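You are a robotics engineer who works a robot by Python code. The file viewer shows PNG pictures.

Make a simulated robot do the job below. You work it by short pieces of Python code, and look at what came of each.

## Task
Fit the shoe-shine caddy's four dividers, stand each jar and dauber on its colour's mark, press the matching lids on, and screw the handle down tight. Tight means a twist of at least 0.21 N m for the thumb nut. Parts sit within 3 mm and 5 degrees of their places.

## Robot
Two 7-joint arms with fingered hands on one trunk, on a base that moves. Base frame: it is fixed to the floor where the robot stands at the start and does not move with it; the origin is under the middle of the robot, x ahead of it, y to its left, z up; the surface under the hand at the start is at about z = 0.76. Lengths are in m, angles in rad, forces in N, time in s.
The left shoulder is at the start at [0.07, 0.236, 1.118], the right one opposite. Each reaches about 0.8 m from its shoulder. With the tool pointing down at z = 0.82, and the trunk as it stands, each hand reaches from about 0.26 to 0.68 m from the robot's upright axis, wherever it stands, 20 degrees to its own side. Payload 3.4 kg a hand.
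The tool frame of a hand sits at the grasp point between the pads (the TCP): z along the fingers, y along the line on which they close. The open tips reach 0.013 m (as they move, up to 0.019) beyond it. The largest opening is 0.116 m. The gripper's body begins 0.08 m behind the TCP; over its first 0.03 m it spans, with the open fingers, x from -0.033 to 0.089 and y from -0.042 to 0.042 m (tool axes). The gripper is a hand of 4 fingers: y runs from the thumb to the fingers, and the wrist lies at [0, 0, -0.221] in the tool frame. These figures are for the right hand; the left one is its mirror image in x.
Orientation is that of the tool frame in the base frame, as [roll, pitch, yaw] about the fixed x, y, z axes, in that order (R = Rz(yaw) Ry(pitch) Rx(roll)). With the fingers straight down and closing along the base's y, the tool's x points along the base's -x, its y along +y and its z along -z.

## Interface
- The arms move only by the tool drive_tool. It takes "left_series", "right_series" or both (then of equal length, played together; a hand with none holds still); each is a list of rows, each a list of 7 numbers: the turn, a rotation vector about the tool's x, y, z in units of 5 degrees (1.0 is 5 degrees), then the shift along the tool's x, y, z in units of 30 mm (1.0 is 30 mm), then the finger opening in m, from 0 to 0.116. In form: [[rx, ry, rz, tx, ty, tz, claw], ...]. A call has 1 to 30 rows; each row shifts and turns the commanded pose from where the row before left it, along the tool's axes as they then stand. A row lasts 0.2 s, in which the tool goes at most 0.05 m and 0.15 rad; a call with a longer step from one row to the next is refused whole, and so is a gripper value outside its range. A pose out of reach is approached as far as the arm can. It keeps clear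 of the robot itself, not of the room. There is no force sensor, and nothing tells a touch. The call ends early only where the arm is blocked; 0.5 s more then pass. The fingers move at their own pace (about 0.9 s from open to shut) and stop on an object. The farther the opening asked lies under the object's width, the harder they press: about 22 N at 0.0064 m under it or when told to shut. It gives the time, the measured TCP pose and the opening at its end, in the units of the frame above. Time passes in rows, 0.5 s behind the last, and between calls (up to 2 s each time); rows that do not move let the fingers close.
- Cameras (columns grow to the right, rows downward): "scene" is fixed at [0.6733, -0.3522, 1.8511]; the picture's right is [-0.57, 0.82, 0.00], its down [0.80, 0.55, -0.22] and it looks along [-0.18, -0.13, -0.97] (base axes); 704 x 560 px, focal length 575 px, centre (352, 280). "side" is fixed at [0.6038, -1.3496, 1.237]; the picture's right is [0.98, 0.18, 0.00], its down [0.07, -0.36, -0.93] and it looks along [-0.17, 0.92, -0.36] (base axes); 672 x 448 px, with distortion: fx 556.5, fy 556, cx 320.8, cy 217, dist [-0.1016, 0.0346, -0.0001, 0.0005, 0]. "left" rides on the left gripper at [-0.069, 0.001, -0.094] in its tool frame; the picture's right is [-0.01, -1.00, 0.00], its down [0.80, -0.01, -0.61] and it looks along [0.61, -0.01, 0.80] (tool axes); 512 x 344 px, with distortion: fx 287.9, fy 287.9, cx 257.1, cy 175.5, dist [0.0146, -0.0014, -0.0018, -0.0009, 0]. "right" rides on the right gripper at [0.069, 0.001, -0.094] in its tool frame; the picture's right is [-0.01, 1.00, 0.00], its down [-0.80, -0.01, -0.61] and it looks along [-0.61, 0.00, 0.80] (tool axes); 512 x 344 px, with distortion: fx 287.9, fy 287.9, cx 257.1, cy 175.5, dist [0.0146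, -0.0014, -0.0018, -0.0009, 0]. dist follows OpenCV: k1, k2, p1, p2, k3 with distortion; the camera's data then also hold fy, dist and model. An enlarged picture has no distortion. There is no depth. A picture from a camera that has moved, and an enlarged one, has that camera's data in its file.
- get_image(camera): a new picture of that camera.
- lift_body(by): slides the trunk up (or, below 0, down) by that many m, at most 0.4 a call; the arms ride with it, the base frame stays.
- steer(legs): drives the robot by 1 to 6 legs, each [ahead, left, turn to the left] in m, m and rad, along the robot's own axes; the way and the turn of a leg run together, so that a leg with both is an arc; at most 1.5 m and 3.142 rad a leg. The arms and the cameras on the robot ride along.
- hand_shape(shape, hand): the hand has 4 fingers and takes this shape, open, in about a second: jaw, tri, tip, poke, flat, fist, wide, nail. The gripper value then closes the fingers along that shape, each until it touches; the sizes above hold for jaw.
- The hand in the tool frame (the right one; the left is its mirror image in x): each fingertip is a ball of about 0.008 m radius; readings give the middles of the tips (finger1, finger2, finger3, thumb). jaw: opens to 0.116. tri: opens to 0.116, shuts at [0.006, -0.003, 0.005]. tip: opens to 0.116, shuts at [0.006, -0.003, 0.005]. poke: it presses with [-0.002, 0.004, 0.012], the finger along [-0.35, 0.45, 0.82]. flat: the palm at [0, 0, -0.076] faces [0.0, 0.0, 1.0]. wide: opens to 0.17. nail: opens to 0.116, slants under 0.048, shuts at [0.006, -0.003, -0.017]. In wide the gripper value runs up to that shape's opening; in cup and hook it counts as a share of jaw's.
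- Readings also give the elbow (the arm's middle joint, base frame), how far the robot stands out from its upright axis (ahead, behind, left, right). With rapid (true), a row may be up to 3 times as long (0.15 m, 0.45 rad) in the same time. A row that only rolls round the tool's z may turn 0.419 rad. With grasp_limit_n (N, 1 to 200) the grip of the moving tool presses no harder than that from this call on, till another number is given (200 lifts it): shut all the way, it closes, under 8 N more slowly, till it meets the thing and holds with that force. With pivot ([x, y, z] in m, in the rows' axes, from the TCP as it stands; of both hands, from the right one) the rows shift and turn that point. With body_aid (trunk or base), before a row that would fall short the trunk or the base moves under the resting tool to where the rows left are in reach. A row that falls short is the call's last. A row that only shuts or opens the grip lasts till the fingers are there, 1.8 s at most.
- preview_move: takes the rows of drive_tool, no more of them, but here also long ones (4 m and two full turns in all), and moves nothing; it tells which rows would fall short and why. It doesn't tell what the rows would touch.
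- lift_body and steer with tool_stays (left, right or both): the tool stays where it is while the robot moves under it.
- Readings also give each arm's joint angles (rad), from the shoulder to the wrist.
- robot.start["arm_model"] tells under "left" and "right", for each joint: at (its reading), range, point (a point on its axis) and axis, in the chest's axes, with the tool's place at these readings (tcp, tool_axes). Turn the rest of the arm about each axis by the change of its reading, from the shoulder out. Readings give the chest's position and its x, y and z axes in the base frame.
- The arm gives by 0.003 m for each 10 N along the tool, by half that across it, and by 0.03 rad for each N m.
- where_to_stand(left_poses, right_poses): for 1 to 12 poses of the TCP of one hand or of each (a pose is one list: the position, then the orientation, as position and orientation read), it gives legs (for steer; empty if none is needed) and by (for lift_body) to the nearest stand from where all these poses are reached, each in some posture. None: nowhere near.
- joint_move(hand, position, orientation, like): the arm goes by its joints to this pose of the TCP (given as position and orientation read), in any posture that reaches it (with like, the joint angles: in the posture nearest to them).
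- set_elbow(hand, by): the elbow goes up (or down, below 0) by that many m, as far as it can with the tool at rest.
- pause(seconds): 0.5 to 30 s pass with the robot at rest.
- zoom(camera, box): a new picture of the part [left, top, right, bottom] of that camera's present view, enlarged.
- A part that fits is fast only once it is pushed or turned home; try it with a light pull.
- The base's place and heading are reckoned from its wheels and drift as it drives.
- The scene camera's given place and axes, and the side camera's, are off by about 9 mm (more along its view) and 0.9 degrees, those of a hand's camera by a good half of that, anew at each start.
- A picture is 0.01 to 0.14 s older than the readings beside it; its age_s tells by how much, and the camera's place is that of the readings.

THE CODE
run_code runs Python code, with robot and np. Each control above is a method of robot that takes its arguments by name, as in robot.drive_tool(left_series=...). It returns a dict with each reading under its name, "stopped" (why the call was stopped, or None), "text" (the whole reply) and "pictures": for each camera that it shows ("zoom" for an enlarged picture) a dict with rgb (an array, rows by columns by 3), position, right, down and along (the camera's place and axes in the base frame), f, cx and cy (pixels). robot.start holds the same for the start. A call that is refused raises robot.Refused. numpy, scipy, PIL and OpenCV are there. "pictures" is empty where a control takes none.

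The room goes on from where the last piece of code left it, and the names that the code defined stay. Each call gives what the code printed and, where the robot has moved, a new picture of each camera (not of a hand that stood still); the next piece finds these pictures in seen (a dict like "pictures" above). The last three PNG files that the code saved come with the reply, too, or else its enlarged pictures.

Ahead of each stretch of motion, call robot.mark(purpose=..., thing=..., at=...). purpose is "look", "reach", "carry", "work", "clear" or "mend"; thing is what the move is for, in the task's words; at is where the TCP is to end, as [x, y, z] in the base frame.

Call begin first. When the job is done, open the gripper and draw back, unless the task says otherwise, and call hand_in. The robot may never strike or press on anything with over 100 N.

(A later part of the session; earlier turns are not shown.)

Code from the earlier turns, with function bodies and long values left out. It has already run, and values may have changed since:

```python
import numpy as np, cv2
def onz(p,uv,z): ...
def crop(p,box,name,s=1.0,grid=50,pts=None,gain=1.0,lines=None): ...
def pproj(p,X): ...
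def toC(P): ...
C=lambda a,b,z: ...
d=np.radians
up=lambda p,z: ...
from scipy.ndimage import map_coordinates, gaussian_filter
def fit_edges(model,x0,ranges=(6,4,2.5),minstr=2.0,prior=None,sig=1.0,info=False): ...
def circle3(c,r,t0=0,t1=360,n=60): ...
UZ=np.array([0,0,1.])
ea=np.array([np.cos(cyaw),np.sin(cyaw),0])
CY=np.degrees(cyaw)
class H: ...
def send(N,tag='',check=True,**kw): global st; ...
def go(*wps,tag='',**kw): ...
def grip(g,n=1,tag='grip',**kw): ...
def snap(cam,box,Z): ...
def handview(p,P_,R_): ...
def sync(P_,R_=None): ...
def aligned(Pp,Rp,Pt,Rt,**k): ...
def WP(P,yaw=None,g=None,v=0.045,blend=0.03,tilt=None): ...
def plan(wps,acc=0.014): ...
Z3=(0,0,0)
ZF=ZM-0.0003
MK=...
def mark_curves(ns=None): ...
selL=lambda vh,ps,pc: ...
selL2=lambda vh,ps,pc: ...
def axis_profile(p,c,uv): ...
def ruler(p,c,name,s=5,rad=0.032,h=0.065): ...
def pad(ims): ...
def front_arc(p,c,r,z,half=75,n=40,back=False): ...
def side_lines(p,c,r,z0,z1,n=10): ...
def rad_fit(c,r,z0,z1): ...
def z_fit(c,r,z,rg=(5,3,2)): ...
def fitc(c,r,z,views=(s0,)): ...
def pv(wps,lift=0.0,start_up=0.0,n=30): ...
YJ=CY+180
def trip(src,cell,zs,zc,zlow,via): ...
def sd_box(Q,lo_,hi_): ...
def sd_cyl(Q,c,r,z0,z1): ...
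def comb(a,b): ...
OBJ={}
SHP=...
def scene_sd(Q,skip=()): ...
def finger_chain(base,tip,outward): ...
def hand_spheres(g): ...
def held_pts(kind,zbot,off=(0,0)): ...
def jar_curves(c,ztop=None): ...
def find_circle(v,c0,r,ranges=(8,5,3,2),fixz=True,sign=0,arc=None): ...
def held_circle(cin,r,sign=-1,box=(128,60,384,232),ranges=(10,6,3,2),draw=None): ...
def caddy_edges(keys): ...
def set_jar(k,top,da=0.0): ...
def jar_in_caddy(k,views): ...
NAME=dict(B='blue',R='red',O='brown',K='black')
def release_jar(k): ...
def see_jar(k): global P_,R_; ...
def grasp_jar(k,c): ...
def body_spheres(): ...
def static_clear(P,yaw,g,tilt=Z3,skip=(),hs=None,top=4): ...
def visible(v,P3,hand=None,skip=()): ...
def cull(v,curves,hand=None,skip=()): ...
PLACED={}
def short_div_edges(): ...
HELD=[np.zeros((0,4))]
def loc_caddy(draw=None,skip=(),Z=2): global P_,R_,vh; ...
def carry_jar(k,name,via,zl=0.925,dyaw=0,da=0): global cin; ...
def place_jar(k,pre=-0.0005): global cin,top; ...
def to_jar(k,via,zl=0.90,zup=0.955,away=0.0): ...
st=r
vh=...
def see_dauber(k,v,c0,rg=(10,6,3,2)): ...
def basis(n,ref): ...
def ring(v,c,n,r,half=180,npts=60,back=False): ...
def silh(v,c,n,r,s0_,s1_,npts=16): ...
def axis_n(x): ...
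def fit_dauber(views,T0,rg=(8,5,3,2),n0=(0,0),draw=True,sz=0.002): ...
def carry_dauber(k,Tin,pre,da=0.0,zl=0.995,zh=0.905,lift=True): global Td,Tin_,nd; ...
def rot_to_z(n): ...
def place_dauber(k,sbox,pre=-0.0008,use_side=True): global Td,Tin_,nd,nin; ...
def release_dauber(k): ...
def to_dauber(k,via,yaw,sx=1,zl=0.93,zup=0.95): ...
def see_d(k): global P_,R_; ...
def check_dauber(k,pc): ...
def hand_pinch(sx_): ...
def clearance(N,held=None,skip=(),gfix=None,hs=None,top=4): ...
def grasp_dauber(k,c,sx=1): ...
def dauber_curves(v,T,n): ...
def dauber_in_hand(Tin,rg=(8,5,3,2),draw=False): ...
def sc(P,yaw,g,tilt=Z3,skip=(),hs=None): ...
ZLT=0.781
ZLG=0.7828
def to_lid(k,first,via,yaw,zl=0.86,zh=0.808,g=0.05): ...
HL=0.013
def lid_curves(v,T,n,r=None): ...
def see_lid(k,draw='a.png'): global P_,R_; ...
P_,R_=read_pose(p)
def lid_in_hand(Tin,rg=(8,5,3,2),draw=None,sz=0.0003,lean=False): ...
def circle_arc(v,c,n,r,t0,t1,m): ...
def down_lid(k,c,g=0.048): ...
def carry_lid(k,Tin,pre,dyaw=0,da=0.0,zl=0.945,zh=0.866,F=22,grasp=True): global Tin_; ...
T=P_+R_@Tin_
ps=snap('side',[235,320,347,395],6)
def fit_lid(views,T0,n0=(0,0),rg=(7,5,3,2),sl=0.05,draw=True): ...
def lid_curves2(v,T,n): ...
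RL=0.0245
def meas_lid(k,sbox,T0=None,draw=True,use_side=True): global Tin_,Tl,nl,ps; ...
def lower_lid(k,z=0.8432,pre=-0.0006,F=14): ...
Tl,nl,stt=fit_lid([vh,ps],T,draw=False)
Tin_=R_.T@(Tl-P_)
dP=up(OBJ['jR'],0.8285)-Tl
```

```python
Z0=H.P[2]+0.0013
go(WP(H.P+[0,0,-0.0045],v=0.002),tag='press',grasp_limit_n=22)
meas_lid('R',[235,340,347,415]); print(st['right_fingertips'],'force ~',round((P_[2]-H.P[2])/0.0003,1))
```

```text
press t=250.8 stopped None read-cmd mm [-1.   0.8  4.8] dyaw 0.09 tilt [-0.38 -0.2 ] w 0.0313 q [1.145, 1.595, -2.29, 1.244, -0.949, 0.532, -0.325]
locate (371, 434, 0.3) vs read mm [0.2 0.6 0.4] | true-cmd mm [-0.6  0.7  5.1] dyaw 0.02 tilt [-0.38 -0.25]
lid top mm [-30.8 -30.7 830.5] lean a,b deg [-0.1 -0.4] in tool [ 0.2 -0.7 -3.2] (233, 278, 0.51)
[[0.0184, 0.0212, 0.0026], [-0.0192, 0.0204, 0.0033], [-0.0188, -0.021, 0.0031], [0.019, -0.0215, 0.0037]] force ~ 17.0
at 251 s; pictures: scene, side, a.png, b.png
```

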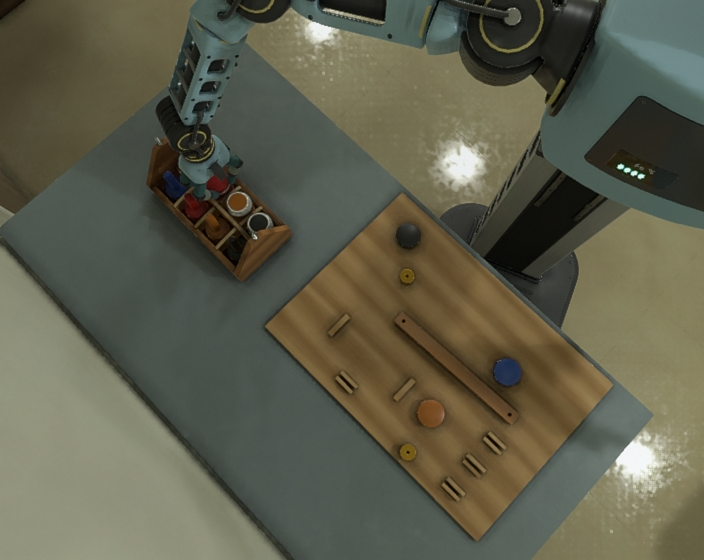

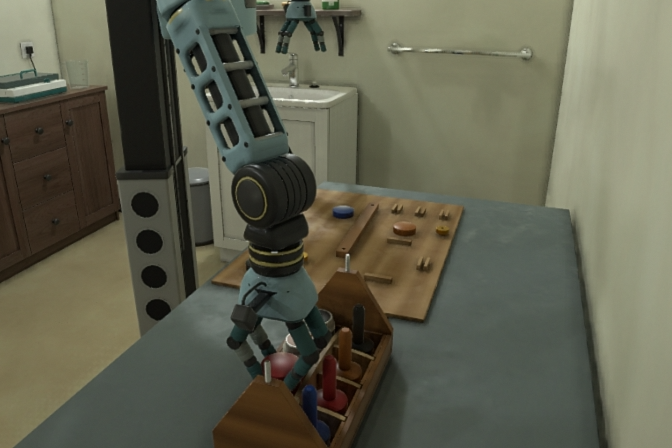

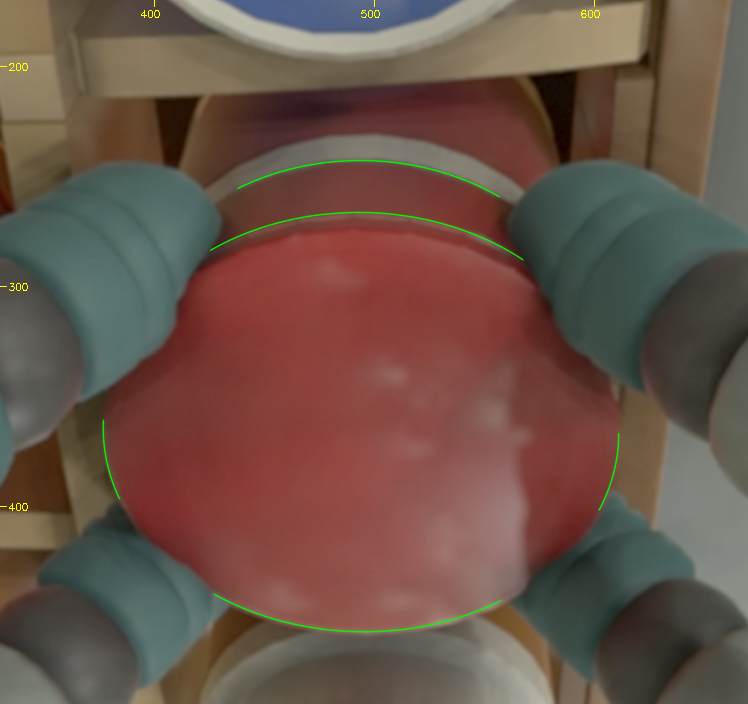

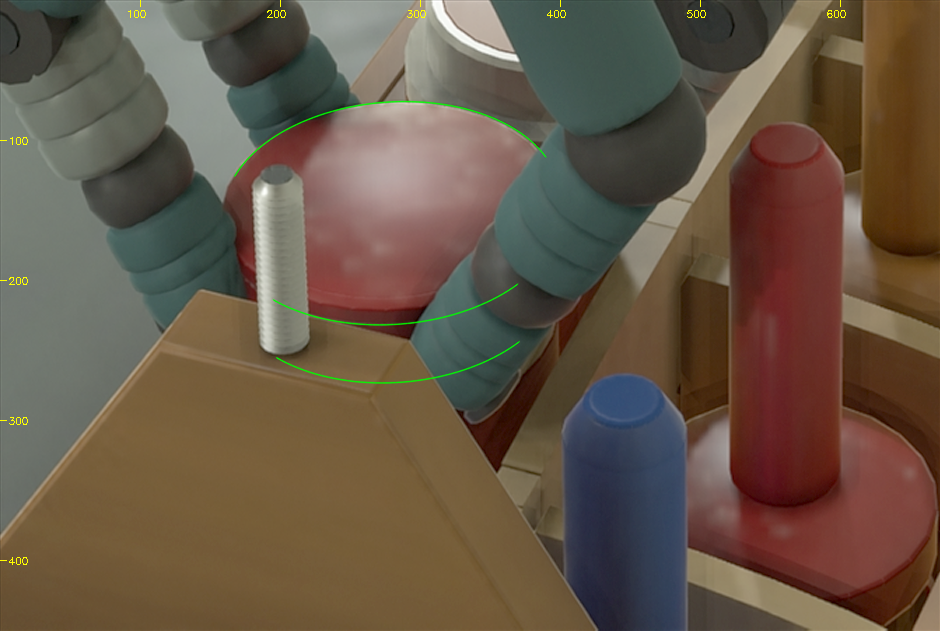

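```python
vh0=vh
go(WP(H.P+[0,0,0.0095],v=0.004),tag='pull',grasp_limit_n=16)
meas_lid('R',[235,340,347,415]); print(st['right_fingertips'])
```

```text
pull t=252.0 stopped None read-cmd mm [ 1.1  0.2 -1.6] dyaw -0.08 tilt [-0.27  0.14] w 0.0309 q [1.152, 1.621, -2.265, 1.272, -1.009, 0.55, -0.286]
locate (367, 394, 0.33) vs read mm [-0.7  0.8  0.1] | true-cmd mm [-0.4  0.4 -0.9] dyaw -0.06 tilt [-0.3   0.03]
lid top mm [-30.7 -30.7 832.8] lean a,b deg [-0.3  0.1] in tool [-0.1 -0.5 -2. ] (228, 278, 0.35)
[[0.0184, 0.0212, 0.0026], [-0.0188, 0.0205, 0.004], [-0.0194, -0.0223, 0.0044], [0.0193, -0.0209, 0.0038]]
at 252 s; pictures: scene, right, side, a.png, b.png
```

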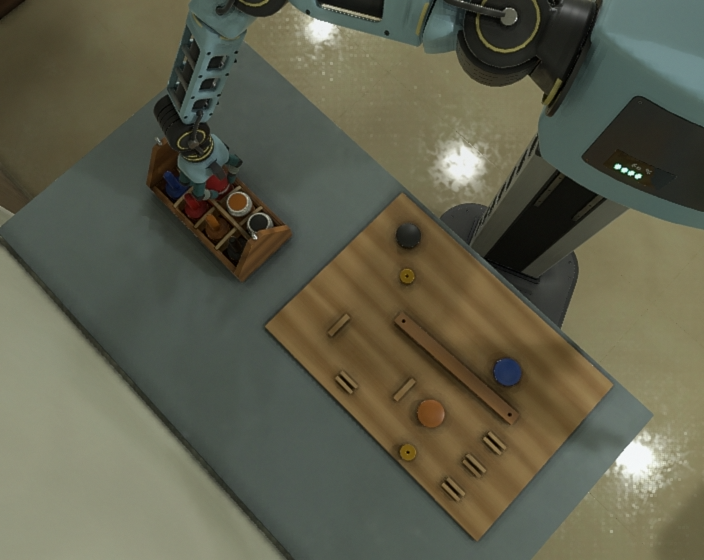

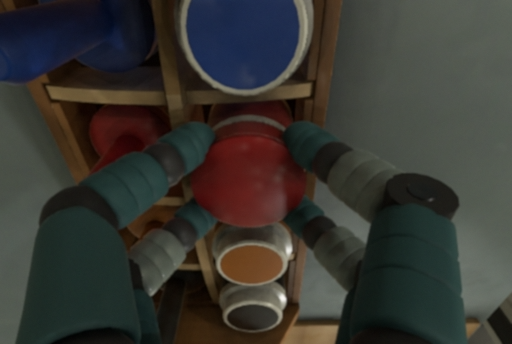

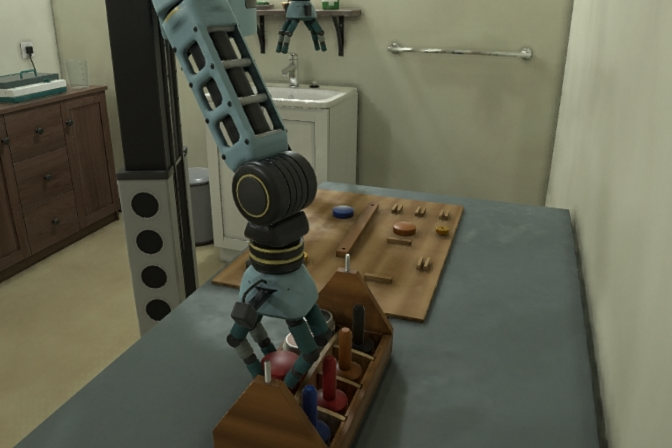

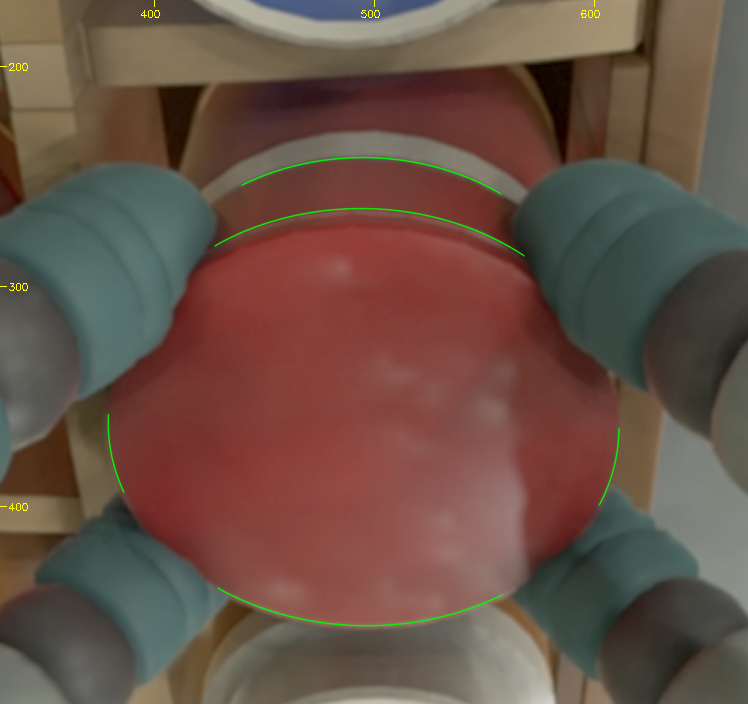

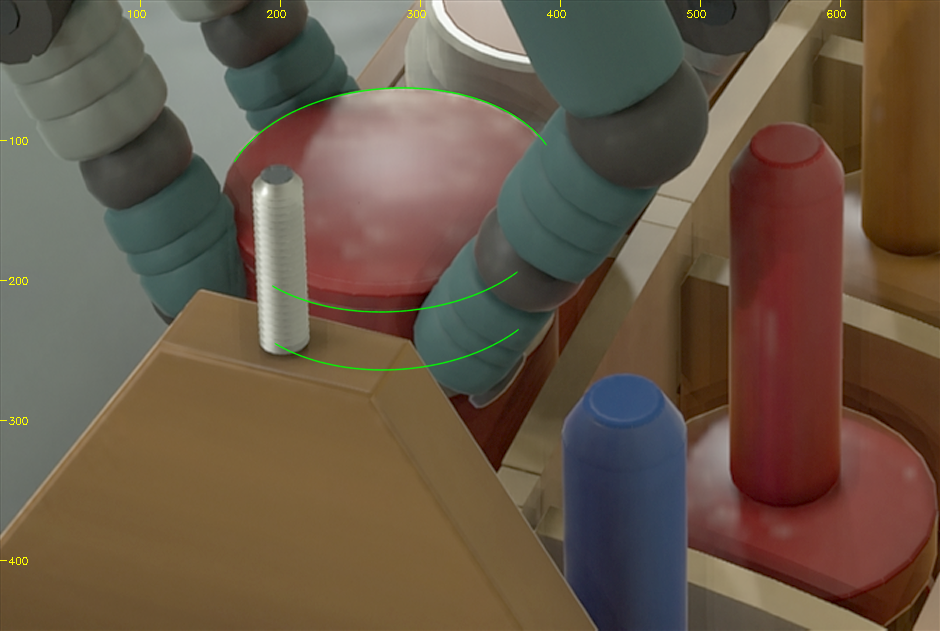

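```python
def band(v,T,n):
    """depth (mm) under the lid's top at which the jar's white collar ends, along the front of the jar"""
    zs=np.arange(0.010,0.030,0.0001); e1,e2=basis(n,np.array(v['position'])-T); out=[]
    for a in np.radians([-12,-6,0,6,12]):
        Q=T-np.outer(zs,n)+0.0238*(np.cos(a)*e1+np.sin(a)*e2); uv=pproj(v,Q); im=v['rgb'].astype(float)
        out.append(np.array([map_coordinates(im[...,ch],[uv[:,1],uv[:,0]],order=1) for ch in range(3)]).T)
    pr=np.mean(out,0); w=pr.min(1); w=gaussian_filter(w,2); g=np.gradient(w); i=np.argmax(g[:70]); j=i+np.argmin(g[i:])
    print('white band from %.1f to %.1f mm under the top'%(zs[i]*1000,zs[j]*1000)); return zs[j]-zs[i]
band(vh,Tl,UZ); band(vh0,C(-0.0308,-0.0307,0.8305),UZ)
def set_release_lid(k,g=0.042):
    dP=C(*MK['j'+k],0.8297)-Tl; dP[:2]=np.clip(dP[:2]*0.7,-0.001,0.001); dP[2]+=P_[2]-H.P[2]
    go(WP(H.P+[dP[0],dP[1],-0.0005],v=0.003,blend=0),WP(H.P+dP,v=0.003),tag='set')
    robot.mark(purpose='clear',thing=NAME[k]+' lid',at=[float(H.P[0]),float(H.P[1]),0.94])
    grip(g,tag='open'); HELD[0]=np.zeros((0,4)); SHP['J']=[(0.0238,0,0.0455),(0.0245,0.0455,0.0596)]
    OBJ['J'+k]=up(Tl+dP,ZF); OBJ.pop('j'+k); PLACED.pop('j'+k)
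def check_lid(k,pc):
    c0=C(*MK['j'+k],0.8305)
    mdl=lambda x:[(pc,ring(pc,x-UZ*0.0003,UZ,RL-0.0002,100,70,back=True)),(pc,ring(pc,x-UZ*HL,UZ,RL,60,40))]
    x,stt=fit_edges(mdl,c0,(7,5,3,2),prior=lambda x:[(x[2]-c0[2])/0.0002]); print('lid',k,'off mark mm',np.round((toC(x)-toC(c0))*1000,1),stt)
    OBJ['J'+k]=up(x,ZF); PLACED['J'+k]=[circle3(x-UZ*0.0003,RL-0.0002,t0,t0+180,n=40) for t0 in (CY-90,)]; return [pproj(pc,q) for _,q in mdl(x)]
set_release_lid('R')
to_lid('O',[WP(up(H.P,0.85),v=0.015,blend=0.004),WP(up(H.P,0.945),blend=0.03,tilt=Z3)],[C(0.19,-0.01,0.945)],YJ+40)
pc=snap('scene',[160,140,277,233],6); Ls=check_lid('R',pc)+check_dauber('R',pc); jar_in_caddy('O',[pc]); jar_in_caddy('B',[pc]); crop(pc,[0,0,pc['rgb'].shape[1],pc['rgb'].shape[0]],'b.png',s=1.3,gain=1.4,lines=Ls)
c,stt=see_lid('O')
```

```text
white band from 14.7 to 20.1 mm under the top
white band from 14.5 to 20.0 mm under the top
set t=253.0 stopped None read-cmd mm [-0.8  0.5  0.8] dyaw -0.08 tilt [-0.29  0.02] w 0.031 q [1.143, 1.606, -2.278, 1.257, -0.974, 0.538, -0.307]
open t=254.1 stopped None read-cmd mm [-0.6 -0.7 -2.1] dyaw -0.08 tilt [-0.27  0.14] w 0.0391 q [1.143, 1.604, -2.279, 1.257, -0.97, 0.536, -0.311]
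clearance mm: hand-JR 1.9 (z 0.832), hand-longdiv 3.7 (z 0.832), hand-dR 7.2 (z 0.832), hand-shortdiv 12.9 (z 0.832)
pre lO t=259.9 stopped None read-cmd mm [ 1.5  0.1 -3.5] dyaw -0.37 tilt [-0.35  0.04] w 0.0488 q [0.986, 0.429, -1.716, 1.351, -2.054, 1.112, 0.775]
lid R off mark mm [-1.5 -0.9  0. ] (110, 110, 0.24)
dauber R off mark mm [-1.8  0.2] (122, 132, 0.31)
jar O off mark mm [ 1.  -0.5 -0. ] (80, 80, 0.11)
jar B off mark mm [ 1.1 -0.5 -0. ] (80, 80, 0.13)
lid seen vs known mm [-0.2  0.1  0.5] (109, 110, 0.46)
at 260 s; pictures: scene, right, side, b.png, a.png
```

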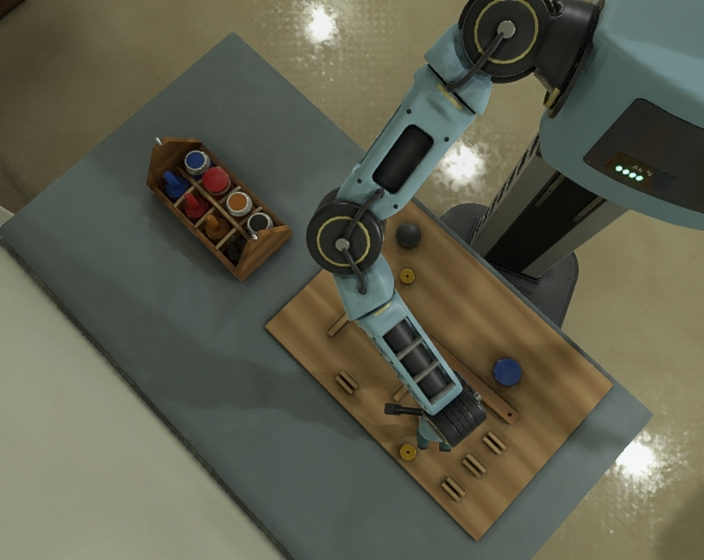

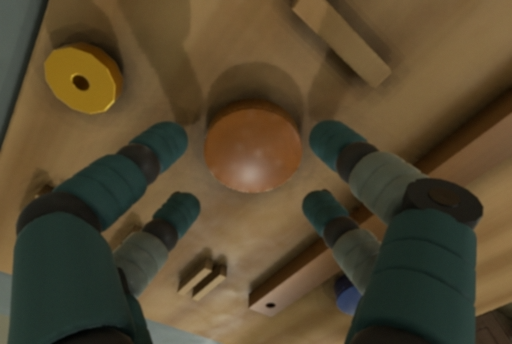

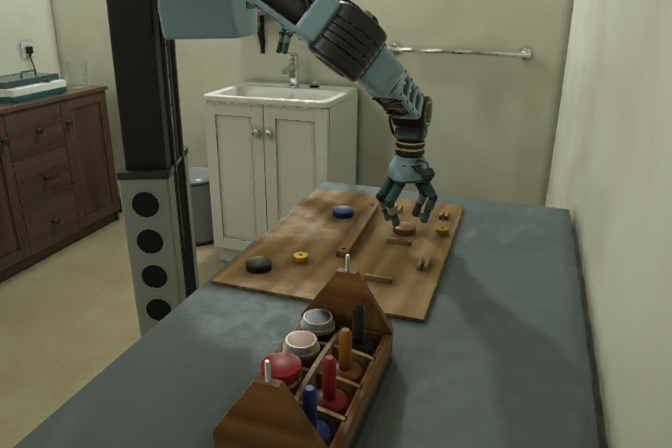

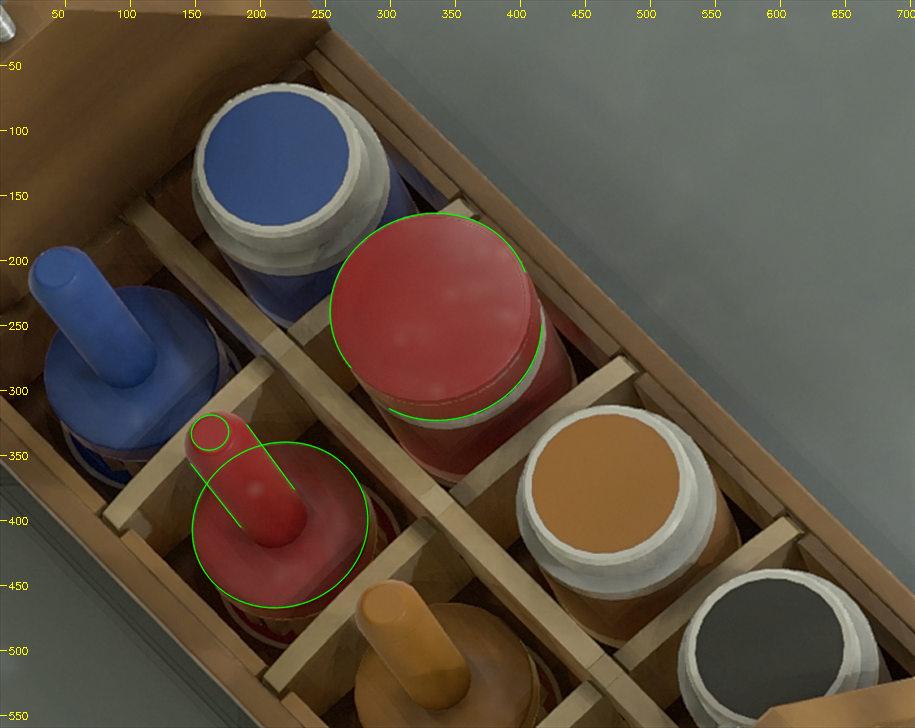

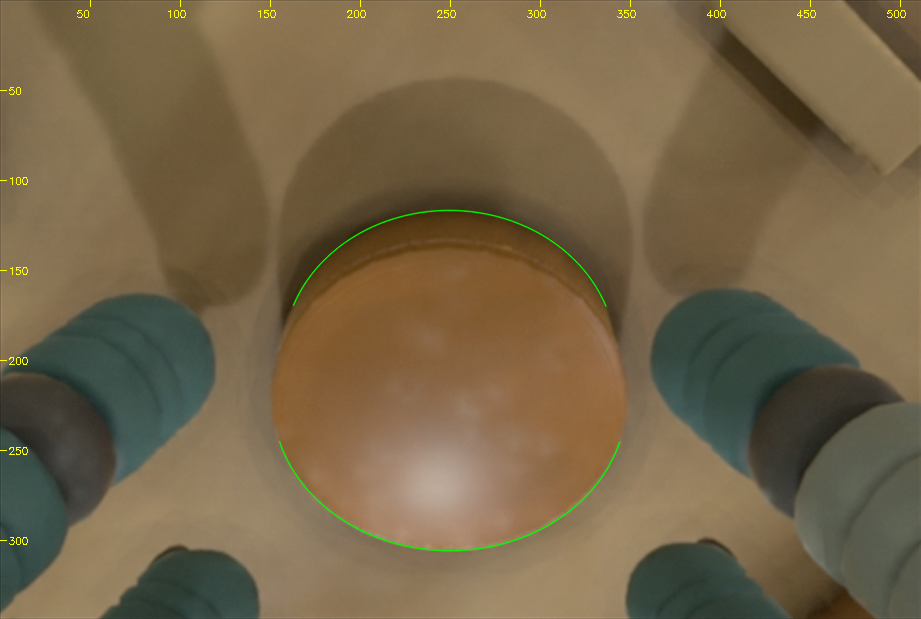

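```python
p=seen['right']; v=handview(p,P_,R_)
for uv in [(372,88),(392,72),(294,12),(330,50)]:
    for z in (0.768,0.779):
        try:
            q=onz(v,np.array(uv,float),z)
        except Exception as e:
            q=onz(v,*uv,z)
        print(uv,z,np.round(R_.T@(q-up(c,ZLG))*1000,1))
```

```text
(372, 88) 0.768 [28.4 56.9 15.1]
(372, 88) 0.779 [32.5 52.4  4.1]
(392, 72) 0.768 [35.7 64.4 15.2]
(392, 72) 0.779 [39.2 59.3  4.2]
(294, 12) 0.768 [60.4 17.7 15.1]
(294, 12) 0.779 [61.9 16.4  4.1]
(330, 50) 0.768 [45.7 34.5 15.1]
(330, 50) 0.779 [48.4 31.8  4.1]
at 260 s; pictures: none, as the robot has not moved
```

```python
c[2]=ZLT
Tin,stt=down_lid('O',c); assert stt[0]>70 and np.abs(Tin[:2]).max()<0.0035
carry_lid('O',Tin,lambda:[WP(up(H.P,0.87),blend=0.05),WP(C(0.22,-0.03,0.945),YJ,blend=0.06)],F=16,zh=0.862)
meas_lid('O',[250,305,362,380]); cj=jar_in_caddy('O',[vh]); print(toC(OBJ['jO']))
```

```text
clearance mm: hand-top 1.8 (z 0.783), hand-lO 4.5 (z 0.783), hand-n2 17.9 (z 0.783), hand-handle 32.6 (z 0.783)
down t=260.8 stopped None read-cmd mm [-0.5  0.8 -0.5] dyaw -0.38 tilt [-0.41  0.14] w 0.0474 q [0.949, 0.389, -1.723, 1.269, -2.063, 1.068, 0.752]
lid top in tool mm [0.9 0.2 1.8] lean [-0. -0.] (107, 108, 0.26)
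close t=262.0 stopped None read-cmd mm [-0.7  0.5 -0.6] dyaw -0.37 tilt [-0.35  0.04] w 0.0318 q [0.949, 0.389, -1.724, 1.271, -2.065, 1.068, 0.754]
[[0.0195, 0.024, 0.0038], [-0.0188, 0.023, 0.0037], [-0.019, -0.0225, 0.0041], [0.0189, -0.0228, 0.0045]]
lift t=262.9 stopped None read-cmd mm [-0.8 -0.1  2.1] dyaw -0.37 tilt [-0.35  0.04] w 0.0316 q [0.972, 0.419, -1.717, 1.333, -2.063, 1.098, 0.773]
lid top in tool mm [0.3 0.1 0.4] lean [-0.  0.] (97, 108, 0.34)
clearance mm: hand-top 20.7 (z 0.802), hand-dO 20.8 (z 0.862), held-jO 21.8 (z 0.862), held-JR 22.2 (z 0.862)
carry t=268.6 stopped None read-cmd mm [-0.7  0.3  0.7] dyaw -0.14 tilt [-0.41  0.28] w 0.0309 q [0.991, 1.758, -1.941, 1.604, -1.456, 0.635, 0.159]
locate (237, 248, 0.34) vs read mm [-0.6  1.1  0.4] | true-cmd mm [-0.4  0.2  2.4] dyaw -0.11 tilt [-0.41  0.22]
lid top mm [ 30.7 -30.1 866.1] lean a,b deg [-1.2 -0.4] in tool [ 0.4 -0.5 -1.7] (196, 278, 0.39)
jar O off mark mm [ 1.4 -0.6  0. ] (30, 80, 0.14)
[ 0.031  -0.0302  0.7709]
at 269 s; pictures: scene, right, side, a.png, b.png
```

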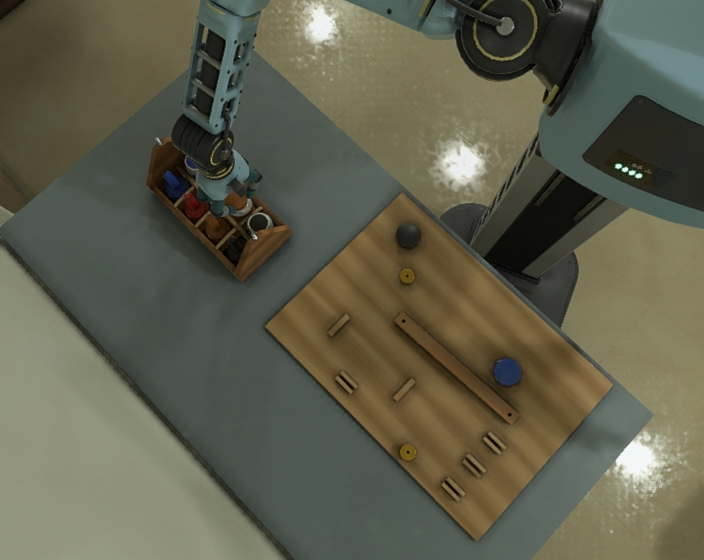

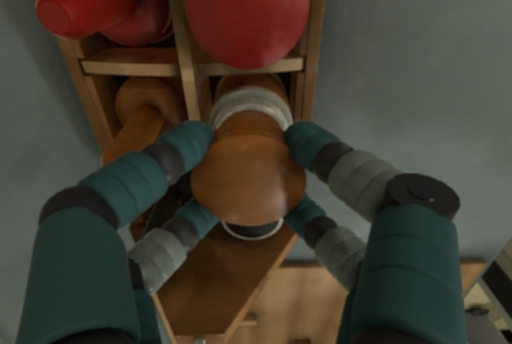

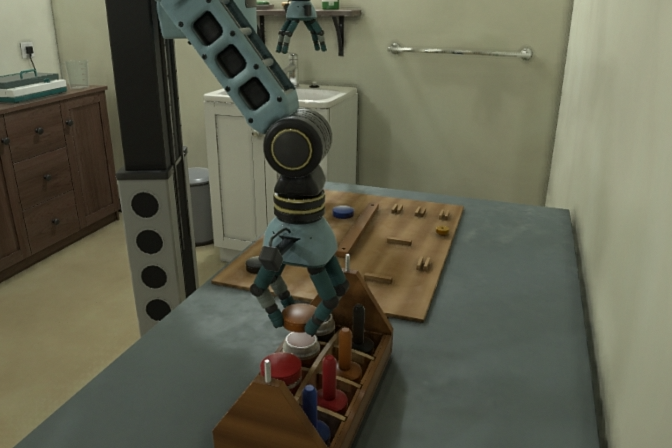

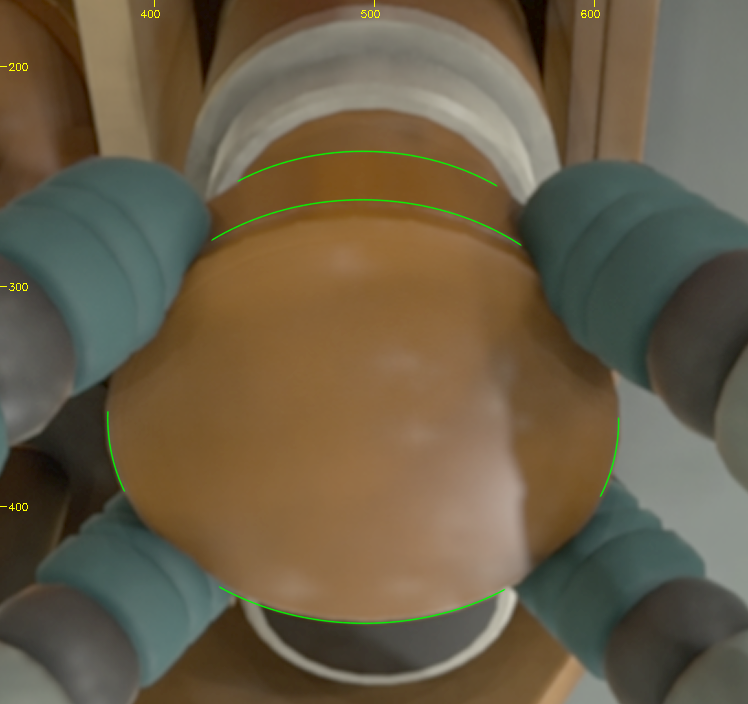

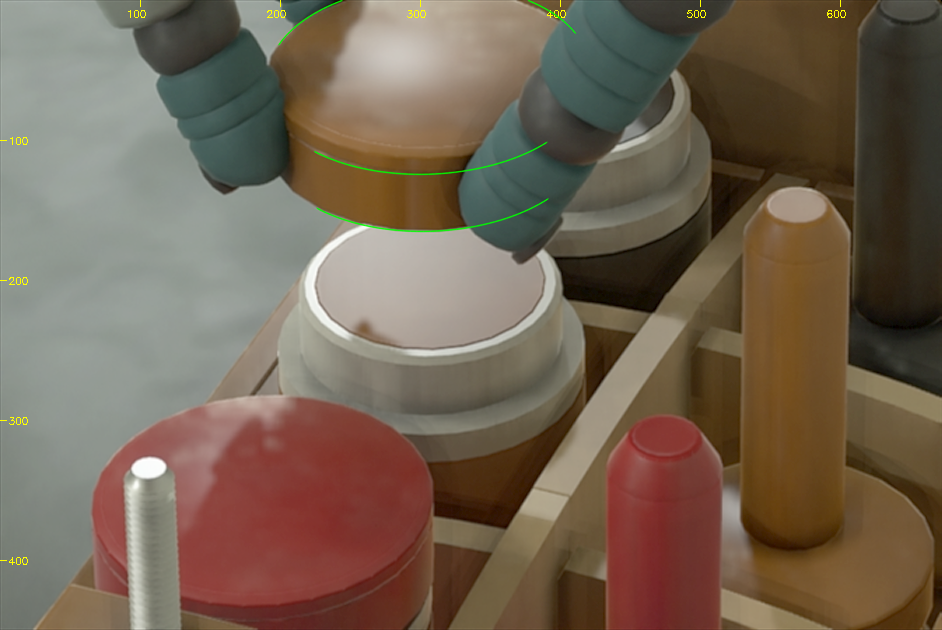

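```python
def on_press(k,sbox,use_side=True,F=0.0062):
    dP=up(OBJ['j'+k],0.8305)-Tl; assert np.linalg.norm(dP[:2])<0.0025 and abs(dP[2]+0.0127)<0.003 and nl[2]>np.cos(d(2.5))
    dP[:2]*=0.8
    robot.mark(purpose='work',thing=NAME[k]+' lid',at=[float(v) for v in H.P+dP])
    go(WP(H.P+[dP[0],dP[1],-0.0015],v=0.003,blend=0),WP(H.P+dP-[0,0,0.0005],v=0.004),tag='on',grasp_limit_n=20)
    meas_lid(k,sbox,draw=False,use_side=use_side); assert Tl[2]<0.8322 and nl[2]>np.cos(d(2.5)),'lid not down'
    over=P_[2]-H.P[2]
    go(WP(H.P+[0,0,over-F],v=0.002),tag='press',grasp_limit_n=22)
    meas_lid(k,sbox,draw=False,use_side=use_side); over=P_[2]-H.P[2]; print('force ~',round(over/0.0003,1)); band(vh,Tl,UZ)
    go(WP(H.P+[0,0,over+0.0048],v=0.004),tag='pull',grasp_limit_n=16)
    meas_lid(k,sbox,use_side=use_side); band(vh,Tl,UZ)
OBJ['jO']=C(0.0311,-0.0304,ZF); nl=UZ.copy()
lower_lid('O'); meas_lid('O',[250,310,362,385],draw=False)
on_press('O',[250,310,362,385])
```

```text
clearance mm: hand-dO 12.0 (z 0.841), held-JR 13.0 (z 0.841), hand-longdiv 14.2 (z 0.841), held-jK 14.8 (z 0.841)
lower t=269.8 stopped None read-cmd mm [-0.8  0.3 -0.4] dyaw -0.02 tilt [-0.3   0.26] w 0.0306 q [0.963, 1.686, -1.986, 1.539, -1.41, 0.564, 0.141]
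locate (240, 250, 0.39) vs read mm [-0.8  0.4 -0.3] | true-cmd mm [-1.8  0.1 -0.1] dyaw -0.07 tilt [-0.35  0.23]
lid top mm [ 30.9 -32.4 842.5] lean a,b deg [0.3 0.3] in tool [-0.1 -0.3 -1.1] (242, 278, 0.38)
on t=271.2 stopped None read-cmd mm [-0.5 -0.6 -0.2] dyaw -0.14 tilt [-0.3   0.26] w 0.0306 q [0.949, 1.641, -2.004, 1.496, -1.375, 0.534, 0.126]
locate (208, 256, 0.32) vs read mm [-0.5  1.1 -0. ] | true-cmd mm [-1.5  0.4  0.7] dyaw -0.10 tilt [-0.34  0.25]
lid top mm [ 30.9 -30.7 831.4] lean a,b deg [-0.8 -0.2] in tool [ 0.3 -0.1 -1.7] (245, 278, 0.51)
press t=272.4 stopped None read-cmd mm [-1.1  1.4  3. ] dyaw -0.14 tilt [-0.43  0.17] w 0.0309 q [0.942, 1.628, -2.009, 1.48, -1.356, 0.524, 0.113]
locate (218, 298, 0.37) vs read mm [-0.6 -0.1  0.6] | true-cmd mm [-1.4  0.5  4. ] dyaw -0.11 tilt [-0.46  0.13]
lid top mm [ 31.1 -30.7 830.2] lean a,b deg [-0.7 -0.2] in tool [ 0.3 -0.1 -2.7] (242, 278, 0.4)
force ~ 13.5
white band from 14.5 to 20.0 mm under the top
pull t=273.6 stopped None read-cmd mm [ 0.3 -0.2 -1.7] dyaw -0.02 tilt [-0.41  0.28] w 0.03 q [0.948, 1.648, -1.993, 1.501, -1.381, 0.543, 0.127]
locate (217, 261, 0.34) vs read mm [-1.   0.5  0.5] | true-cmd mm [-0.7  0.1 -0.1] dyaw -0.12 tilt [-0.39  0.24]
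lid top mm [ 31.2 -29.8 834. ] lean a,b deg [ 0.3 -0. ] in tool [-0.1 -0.2 -1.9] (246, 278, 0.45)
white band from 15.2 to 21.0 mm under the top
at 274 s; pictures: scene, right, side, a.png, b.png
```

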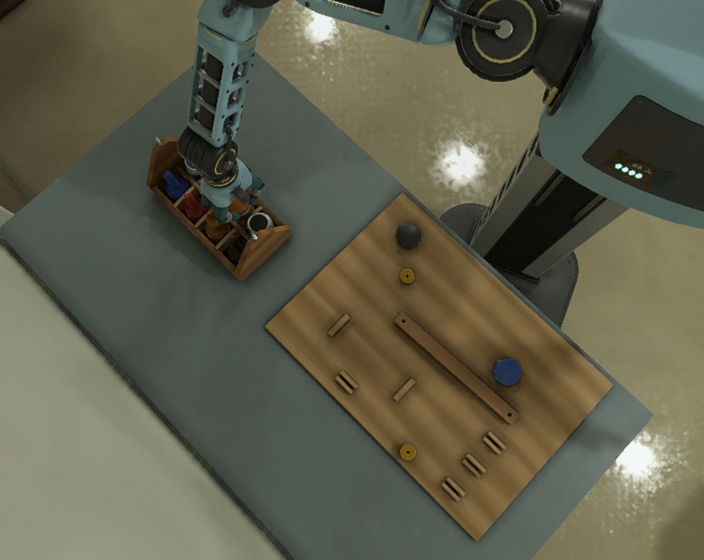

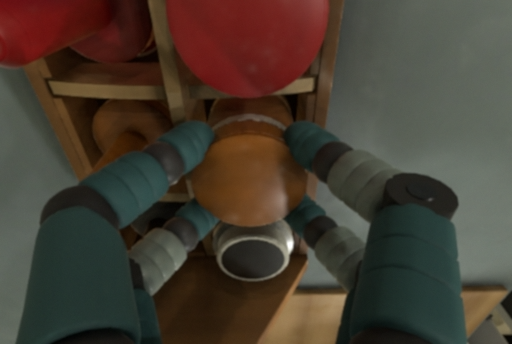

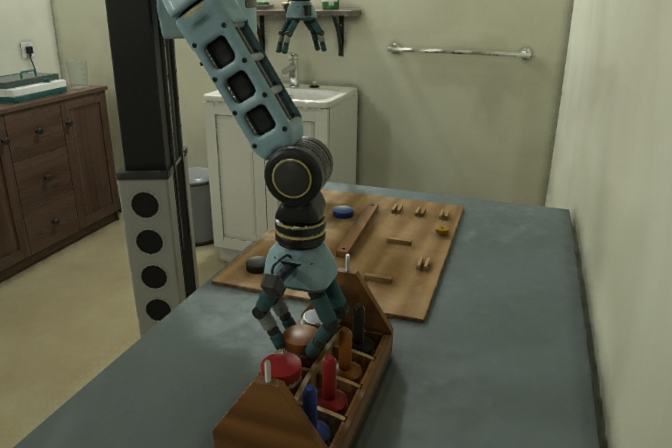

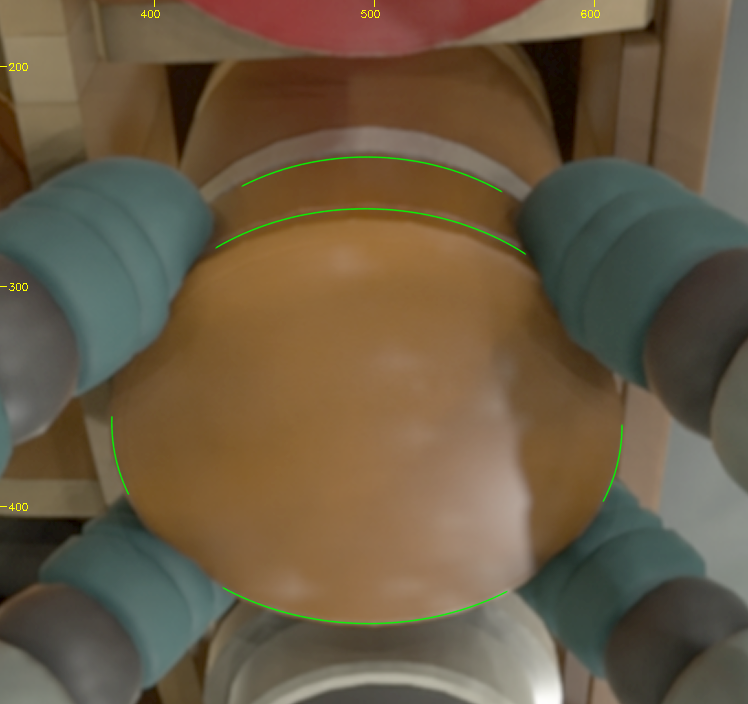

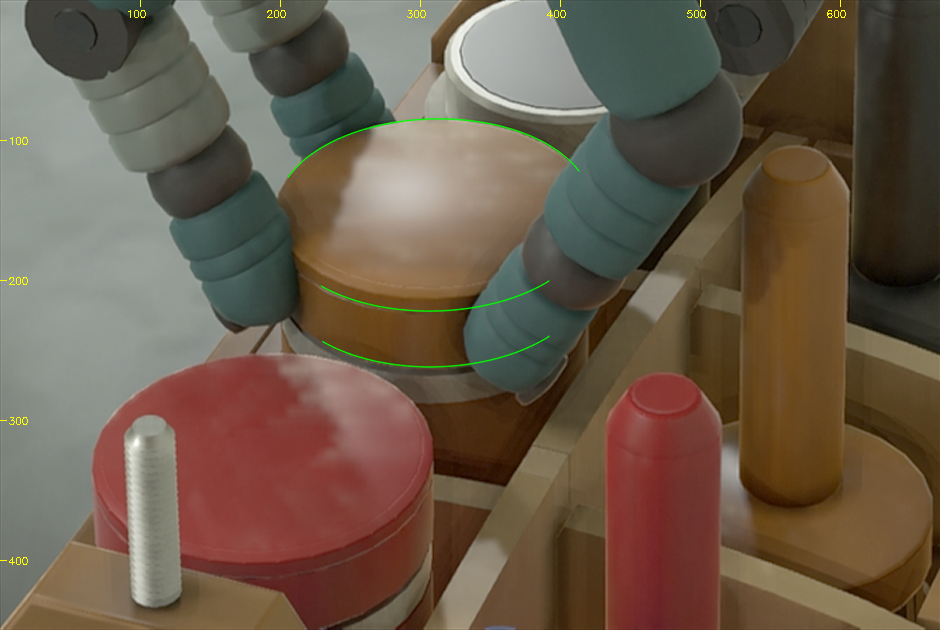

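```python
set_release_lid('O')
to_lid('B',[WP(up(H.P,0.85),v=0.015,blend=0.004),WP(up(H.P,0.945),blend=0.03,tilt=Z3)],[C(0.19,-0.01,0.945),np.array([0.48,-0.33,0.90])],YJ+92)
pc=snap('scene',[170,150,287,243],6); Ls=check_lid('O',pc)+check_lid('R',pc)+check_dauber('O',pc); cK=jar_in_caddy('K',[pc]); crop(pc,[0,0,pc['rgb'].shape[1],pc['rgb'].shape[0]],'b.png',s=1.3,gain=1.4,lines=Ls)
c,stt=see_lid('B')
```

```text
set t=274.6 stopped None read-cmd mm [-0.2 -1.6  0.3] dyaw -0.14 tilt [-0.41  0.28] w 0.03 q [0.941, 1.634, -2.002, 1.484, -1.358, 0.529, 0.112]
open t=276.0 stopped None read-cmd mm [-0.5 -1.4  0.1] dyaw -0.14 tilt [-0.41  0.28] w 0.0397 q [0.939, 1.634, -2.002, 1.484, -1.36, 0.529, 0.113]
clearance mm: hand-JO 1.7 (z 0.832), hand-longdiv 3.8 (z 0.832), hand-dO 6.0 (z 0.832), hand-shortdiv 13.1 (z 0.832)
pre lB t=284.0 stopped None read-cmd mm [ 0.2 -1.4 -2.3] dyaw -0.23 tilt [-0.22  0.32] w 0.0495 q [1.021, 0.222, -1.962, 1.59, -2.175, 1.136, 0.403]
lid O off mark mm [13.5  4.5 33. ] (109, 110, 0.79)
lid R off mark mm [-1.5 -0.8  0. ] (110, 110, 0.33)
dauber O off mark mm [-1.6 -0.2] (121, 132, 0.33)
jar K off mark mm [-0.1  0.1 -0.1] (69, 80, 0.18)
lid seen vs known mm [-0.1 -0.   0.1] (110, 110, 0.4)
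at 284 s; pictures: scene, right, side, b.png, a.png
```

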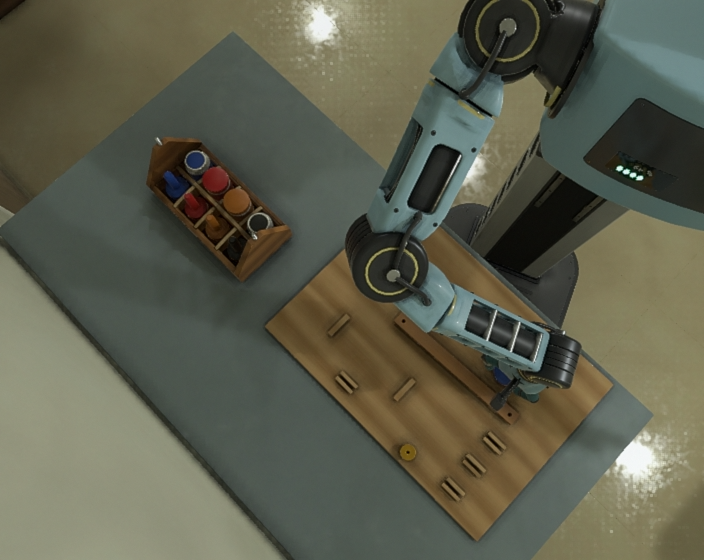

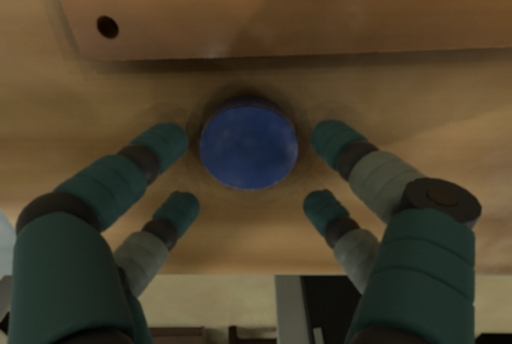

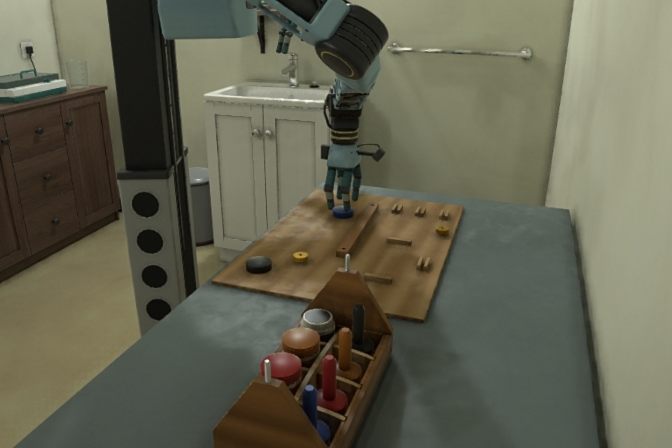

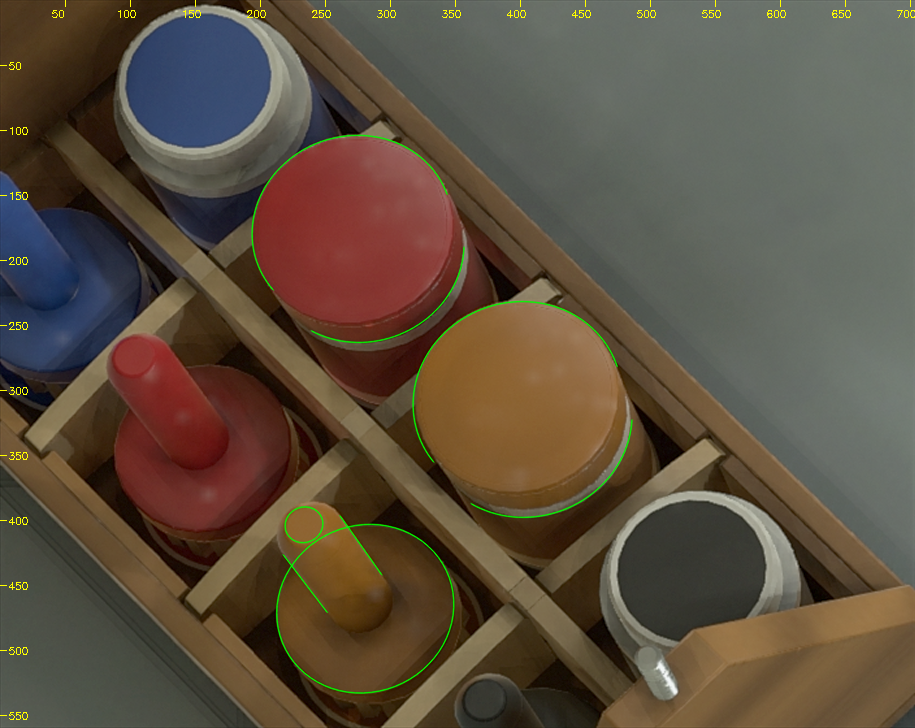

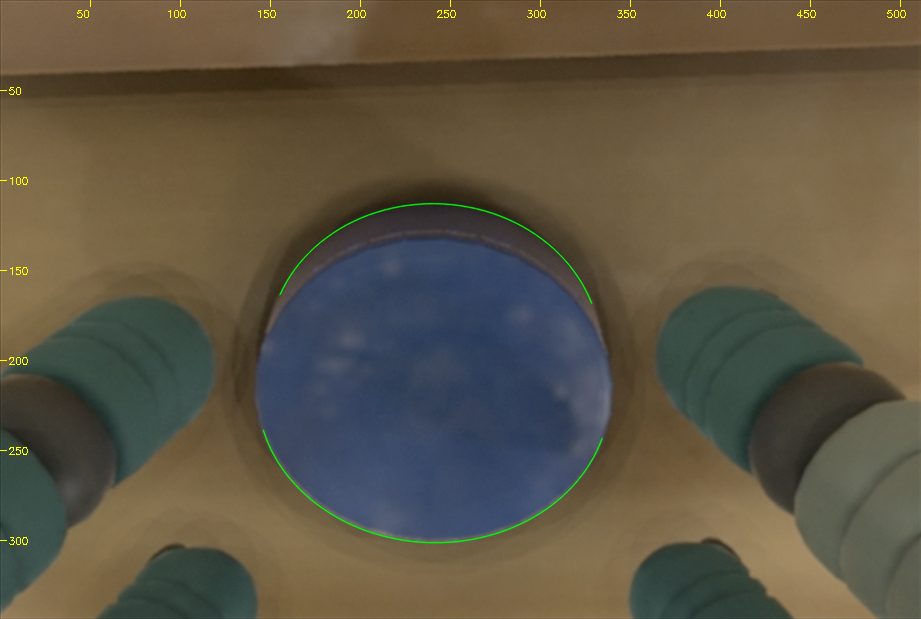

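```python
def check_lid(k,pc):
    c0=C(*MK['j'+k],0.8305); f=lambda x:np.r_[x,c0[2]]
    m1=lambda x:[(pc,ring(pc,f(x)-UZ*0.0003,UZ,RL-0.0002,105,70,back=True))]
    mdl=lambda x:m1(x)+[(pc,ring(pc,f(x)-UZ*HL,UZ,RL,60,40))]
    x,stt=fit_edges(m1,c0[:2],(7,5,3)); x,stt=fit_edges(mdl,x,(2.5,2)); print('lid',k,'off mark mm',np.round((toC(f(x))-toC(c0))[:2]*1000,1),stt)
    OBJ['J'+k]=np.r_[x,ZF]; PLACED['J'+k]=[circle3(f(x)-UZ*0.0003,RL-0.0002,CY-90,CY+90,n=40)]; return [pproj(pc,q) for _,q in mdl(x)]
check_lid('O',pc); check_lid('R',pc)
c[2]=ZLT
Tin,stt=down_lid('B',c); assert stt[0]>70 and np.abs(Tin[:2]).max()<0.0035
OBJ['jB']=C(-0.0893,-0.0304,ZF)
carry_lid('B',Tin,lambda:[WP(up(H.P,0.86),blend=0.05),WP(np.array([0.48,-0.33,0.90]),blend=0.08),WP(C(0.22,-0.03,0.945),YJ+20,blend=0.06)],F=16,zh=0.866,dyaw=3,da=0.003)
meas_lid('B',[215,335,327,410]); cj=jar_in_caddy('B',[vh]); print(toC(OBJ['jB']))
```

```text
lid O off mark mm [-1.4  0. ] (108, 110, 0.21)
lid R off mark mm [-1.5 -0.8] (110, 110, 0.35)
clearance mm: hand-top 1.8 (z 0.783), hand-lB 4.6 (z 0.783), hand-handle 18.2 (z 0.783), hand-n2 155.2 (z 0.783)
down t=284.9 stopped None read-cmd mm [-0.   0.7  0.9] dyaw -0.23 tilt [-0.22  0.32] w 0.0477 q [0.977, 0.187, -1.976, 1.501, -2.19, 1.094, 0.38]
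lid top in tool mm [0.9 0.8 2.6] lean [ 0. -0.] (108, 108, 0.29)
close t=286.1 stopped None read-cmd mm [-0.   0.6  0.9] dyaw -0.23 tilt [-0.22  0.32] w 0.0321 q [0.977, 0.188, -1.976, 1.503, -2.19, 1.094, 0.38]
[[0.0189, 0.0237, 0.0047], [-0.0198, 0.0229, 0.0041], [-0.0191, -0.0213, 0.0039], [0.0189, -0.0233, 0.0039]]
lift t=287.0 stopped None read-cmd mm [ 0.7  0.8 -0.6] dyaw -0.23 tilt [-0.22  0.32] w 0.0316 q [1.016, 0.199, -1.981, 1.552, -2.171, 1.11, 0.401]
lid top in tool mm [0.9 0.8 1.9] lean [ 0. -0.] (108, 108, 0.38)
clearance mm: hand-gable 9.3 (z 0.866), held-gable 9.8 (z 0.876), hand-stud 11.9 (z 0.899), hand-dB 20.5 (z 0.866)
carry t=293.1 stopped None read-cmd mm [-1.2 -1.8  2.3] dyaw -0.16 tilt [0.01 0.09] w 0.0311 q [1.477, 1.733, -2.431, 1.127, -1.012, 0.754, -0.522]
locate (256, 272, 0.62) vs read mm [-0.9  1.  -0.3] | true-cmd mm [-2.3 -0.7  3.4] dyaw -0.10 tilt [0.01 0.08]
lid top mm [-89.8 -32.7 870.1] lean a,b deg [1.3 2.4] in tool [ 2.3  0.2 -0.7] (217, 278, 0.31)
jar B off mark mm [ 1.1 -0.5  0. ] (28, 80, 0.14)
[-0.0893 -0.0304  0.7709]
at 293 s; pictures: scene, right, side, a.png, b.png
```

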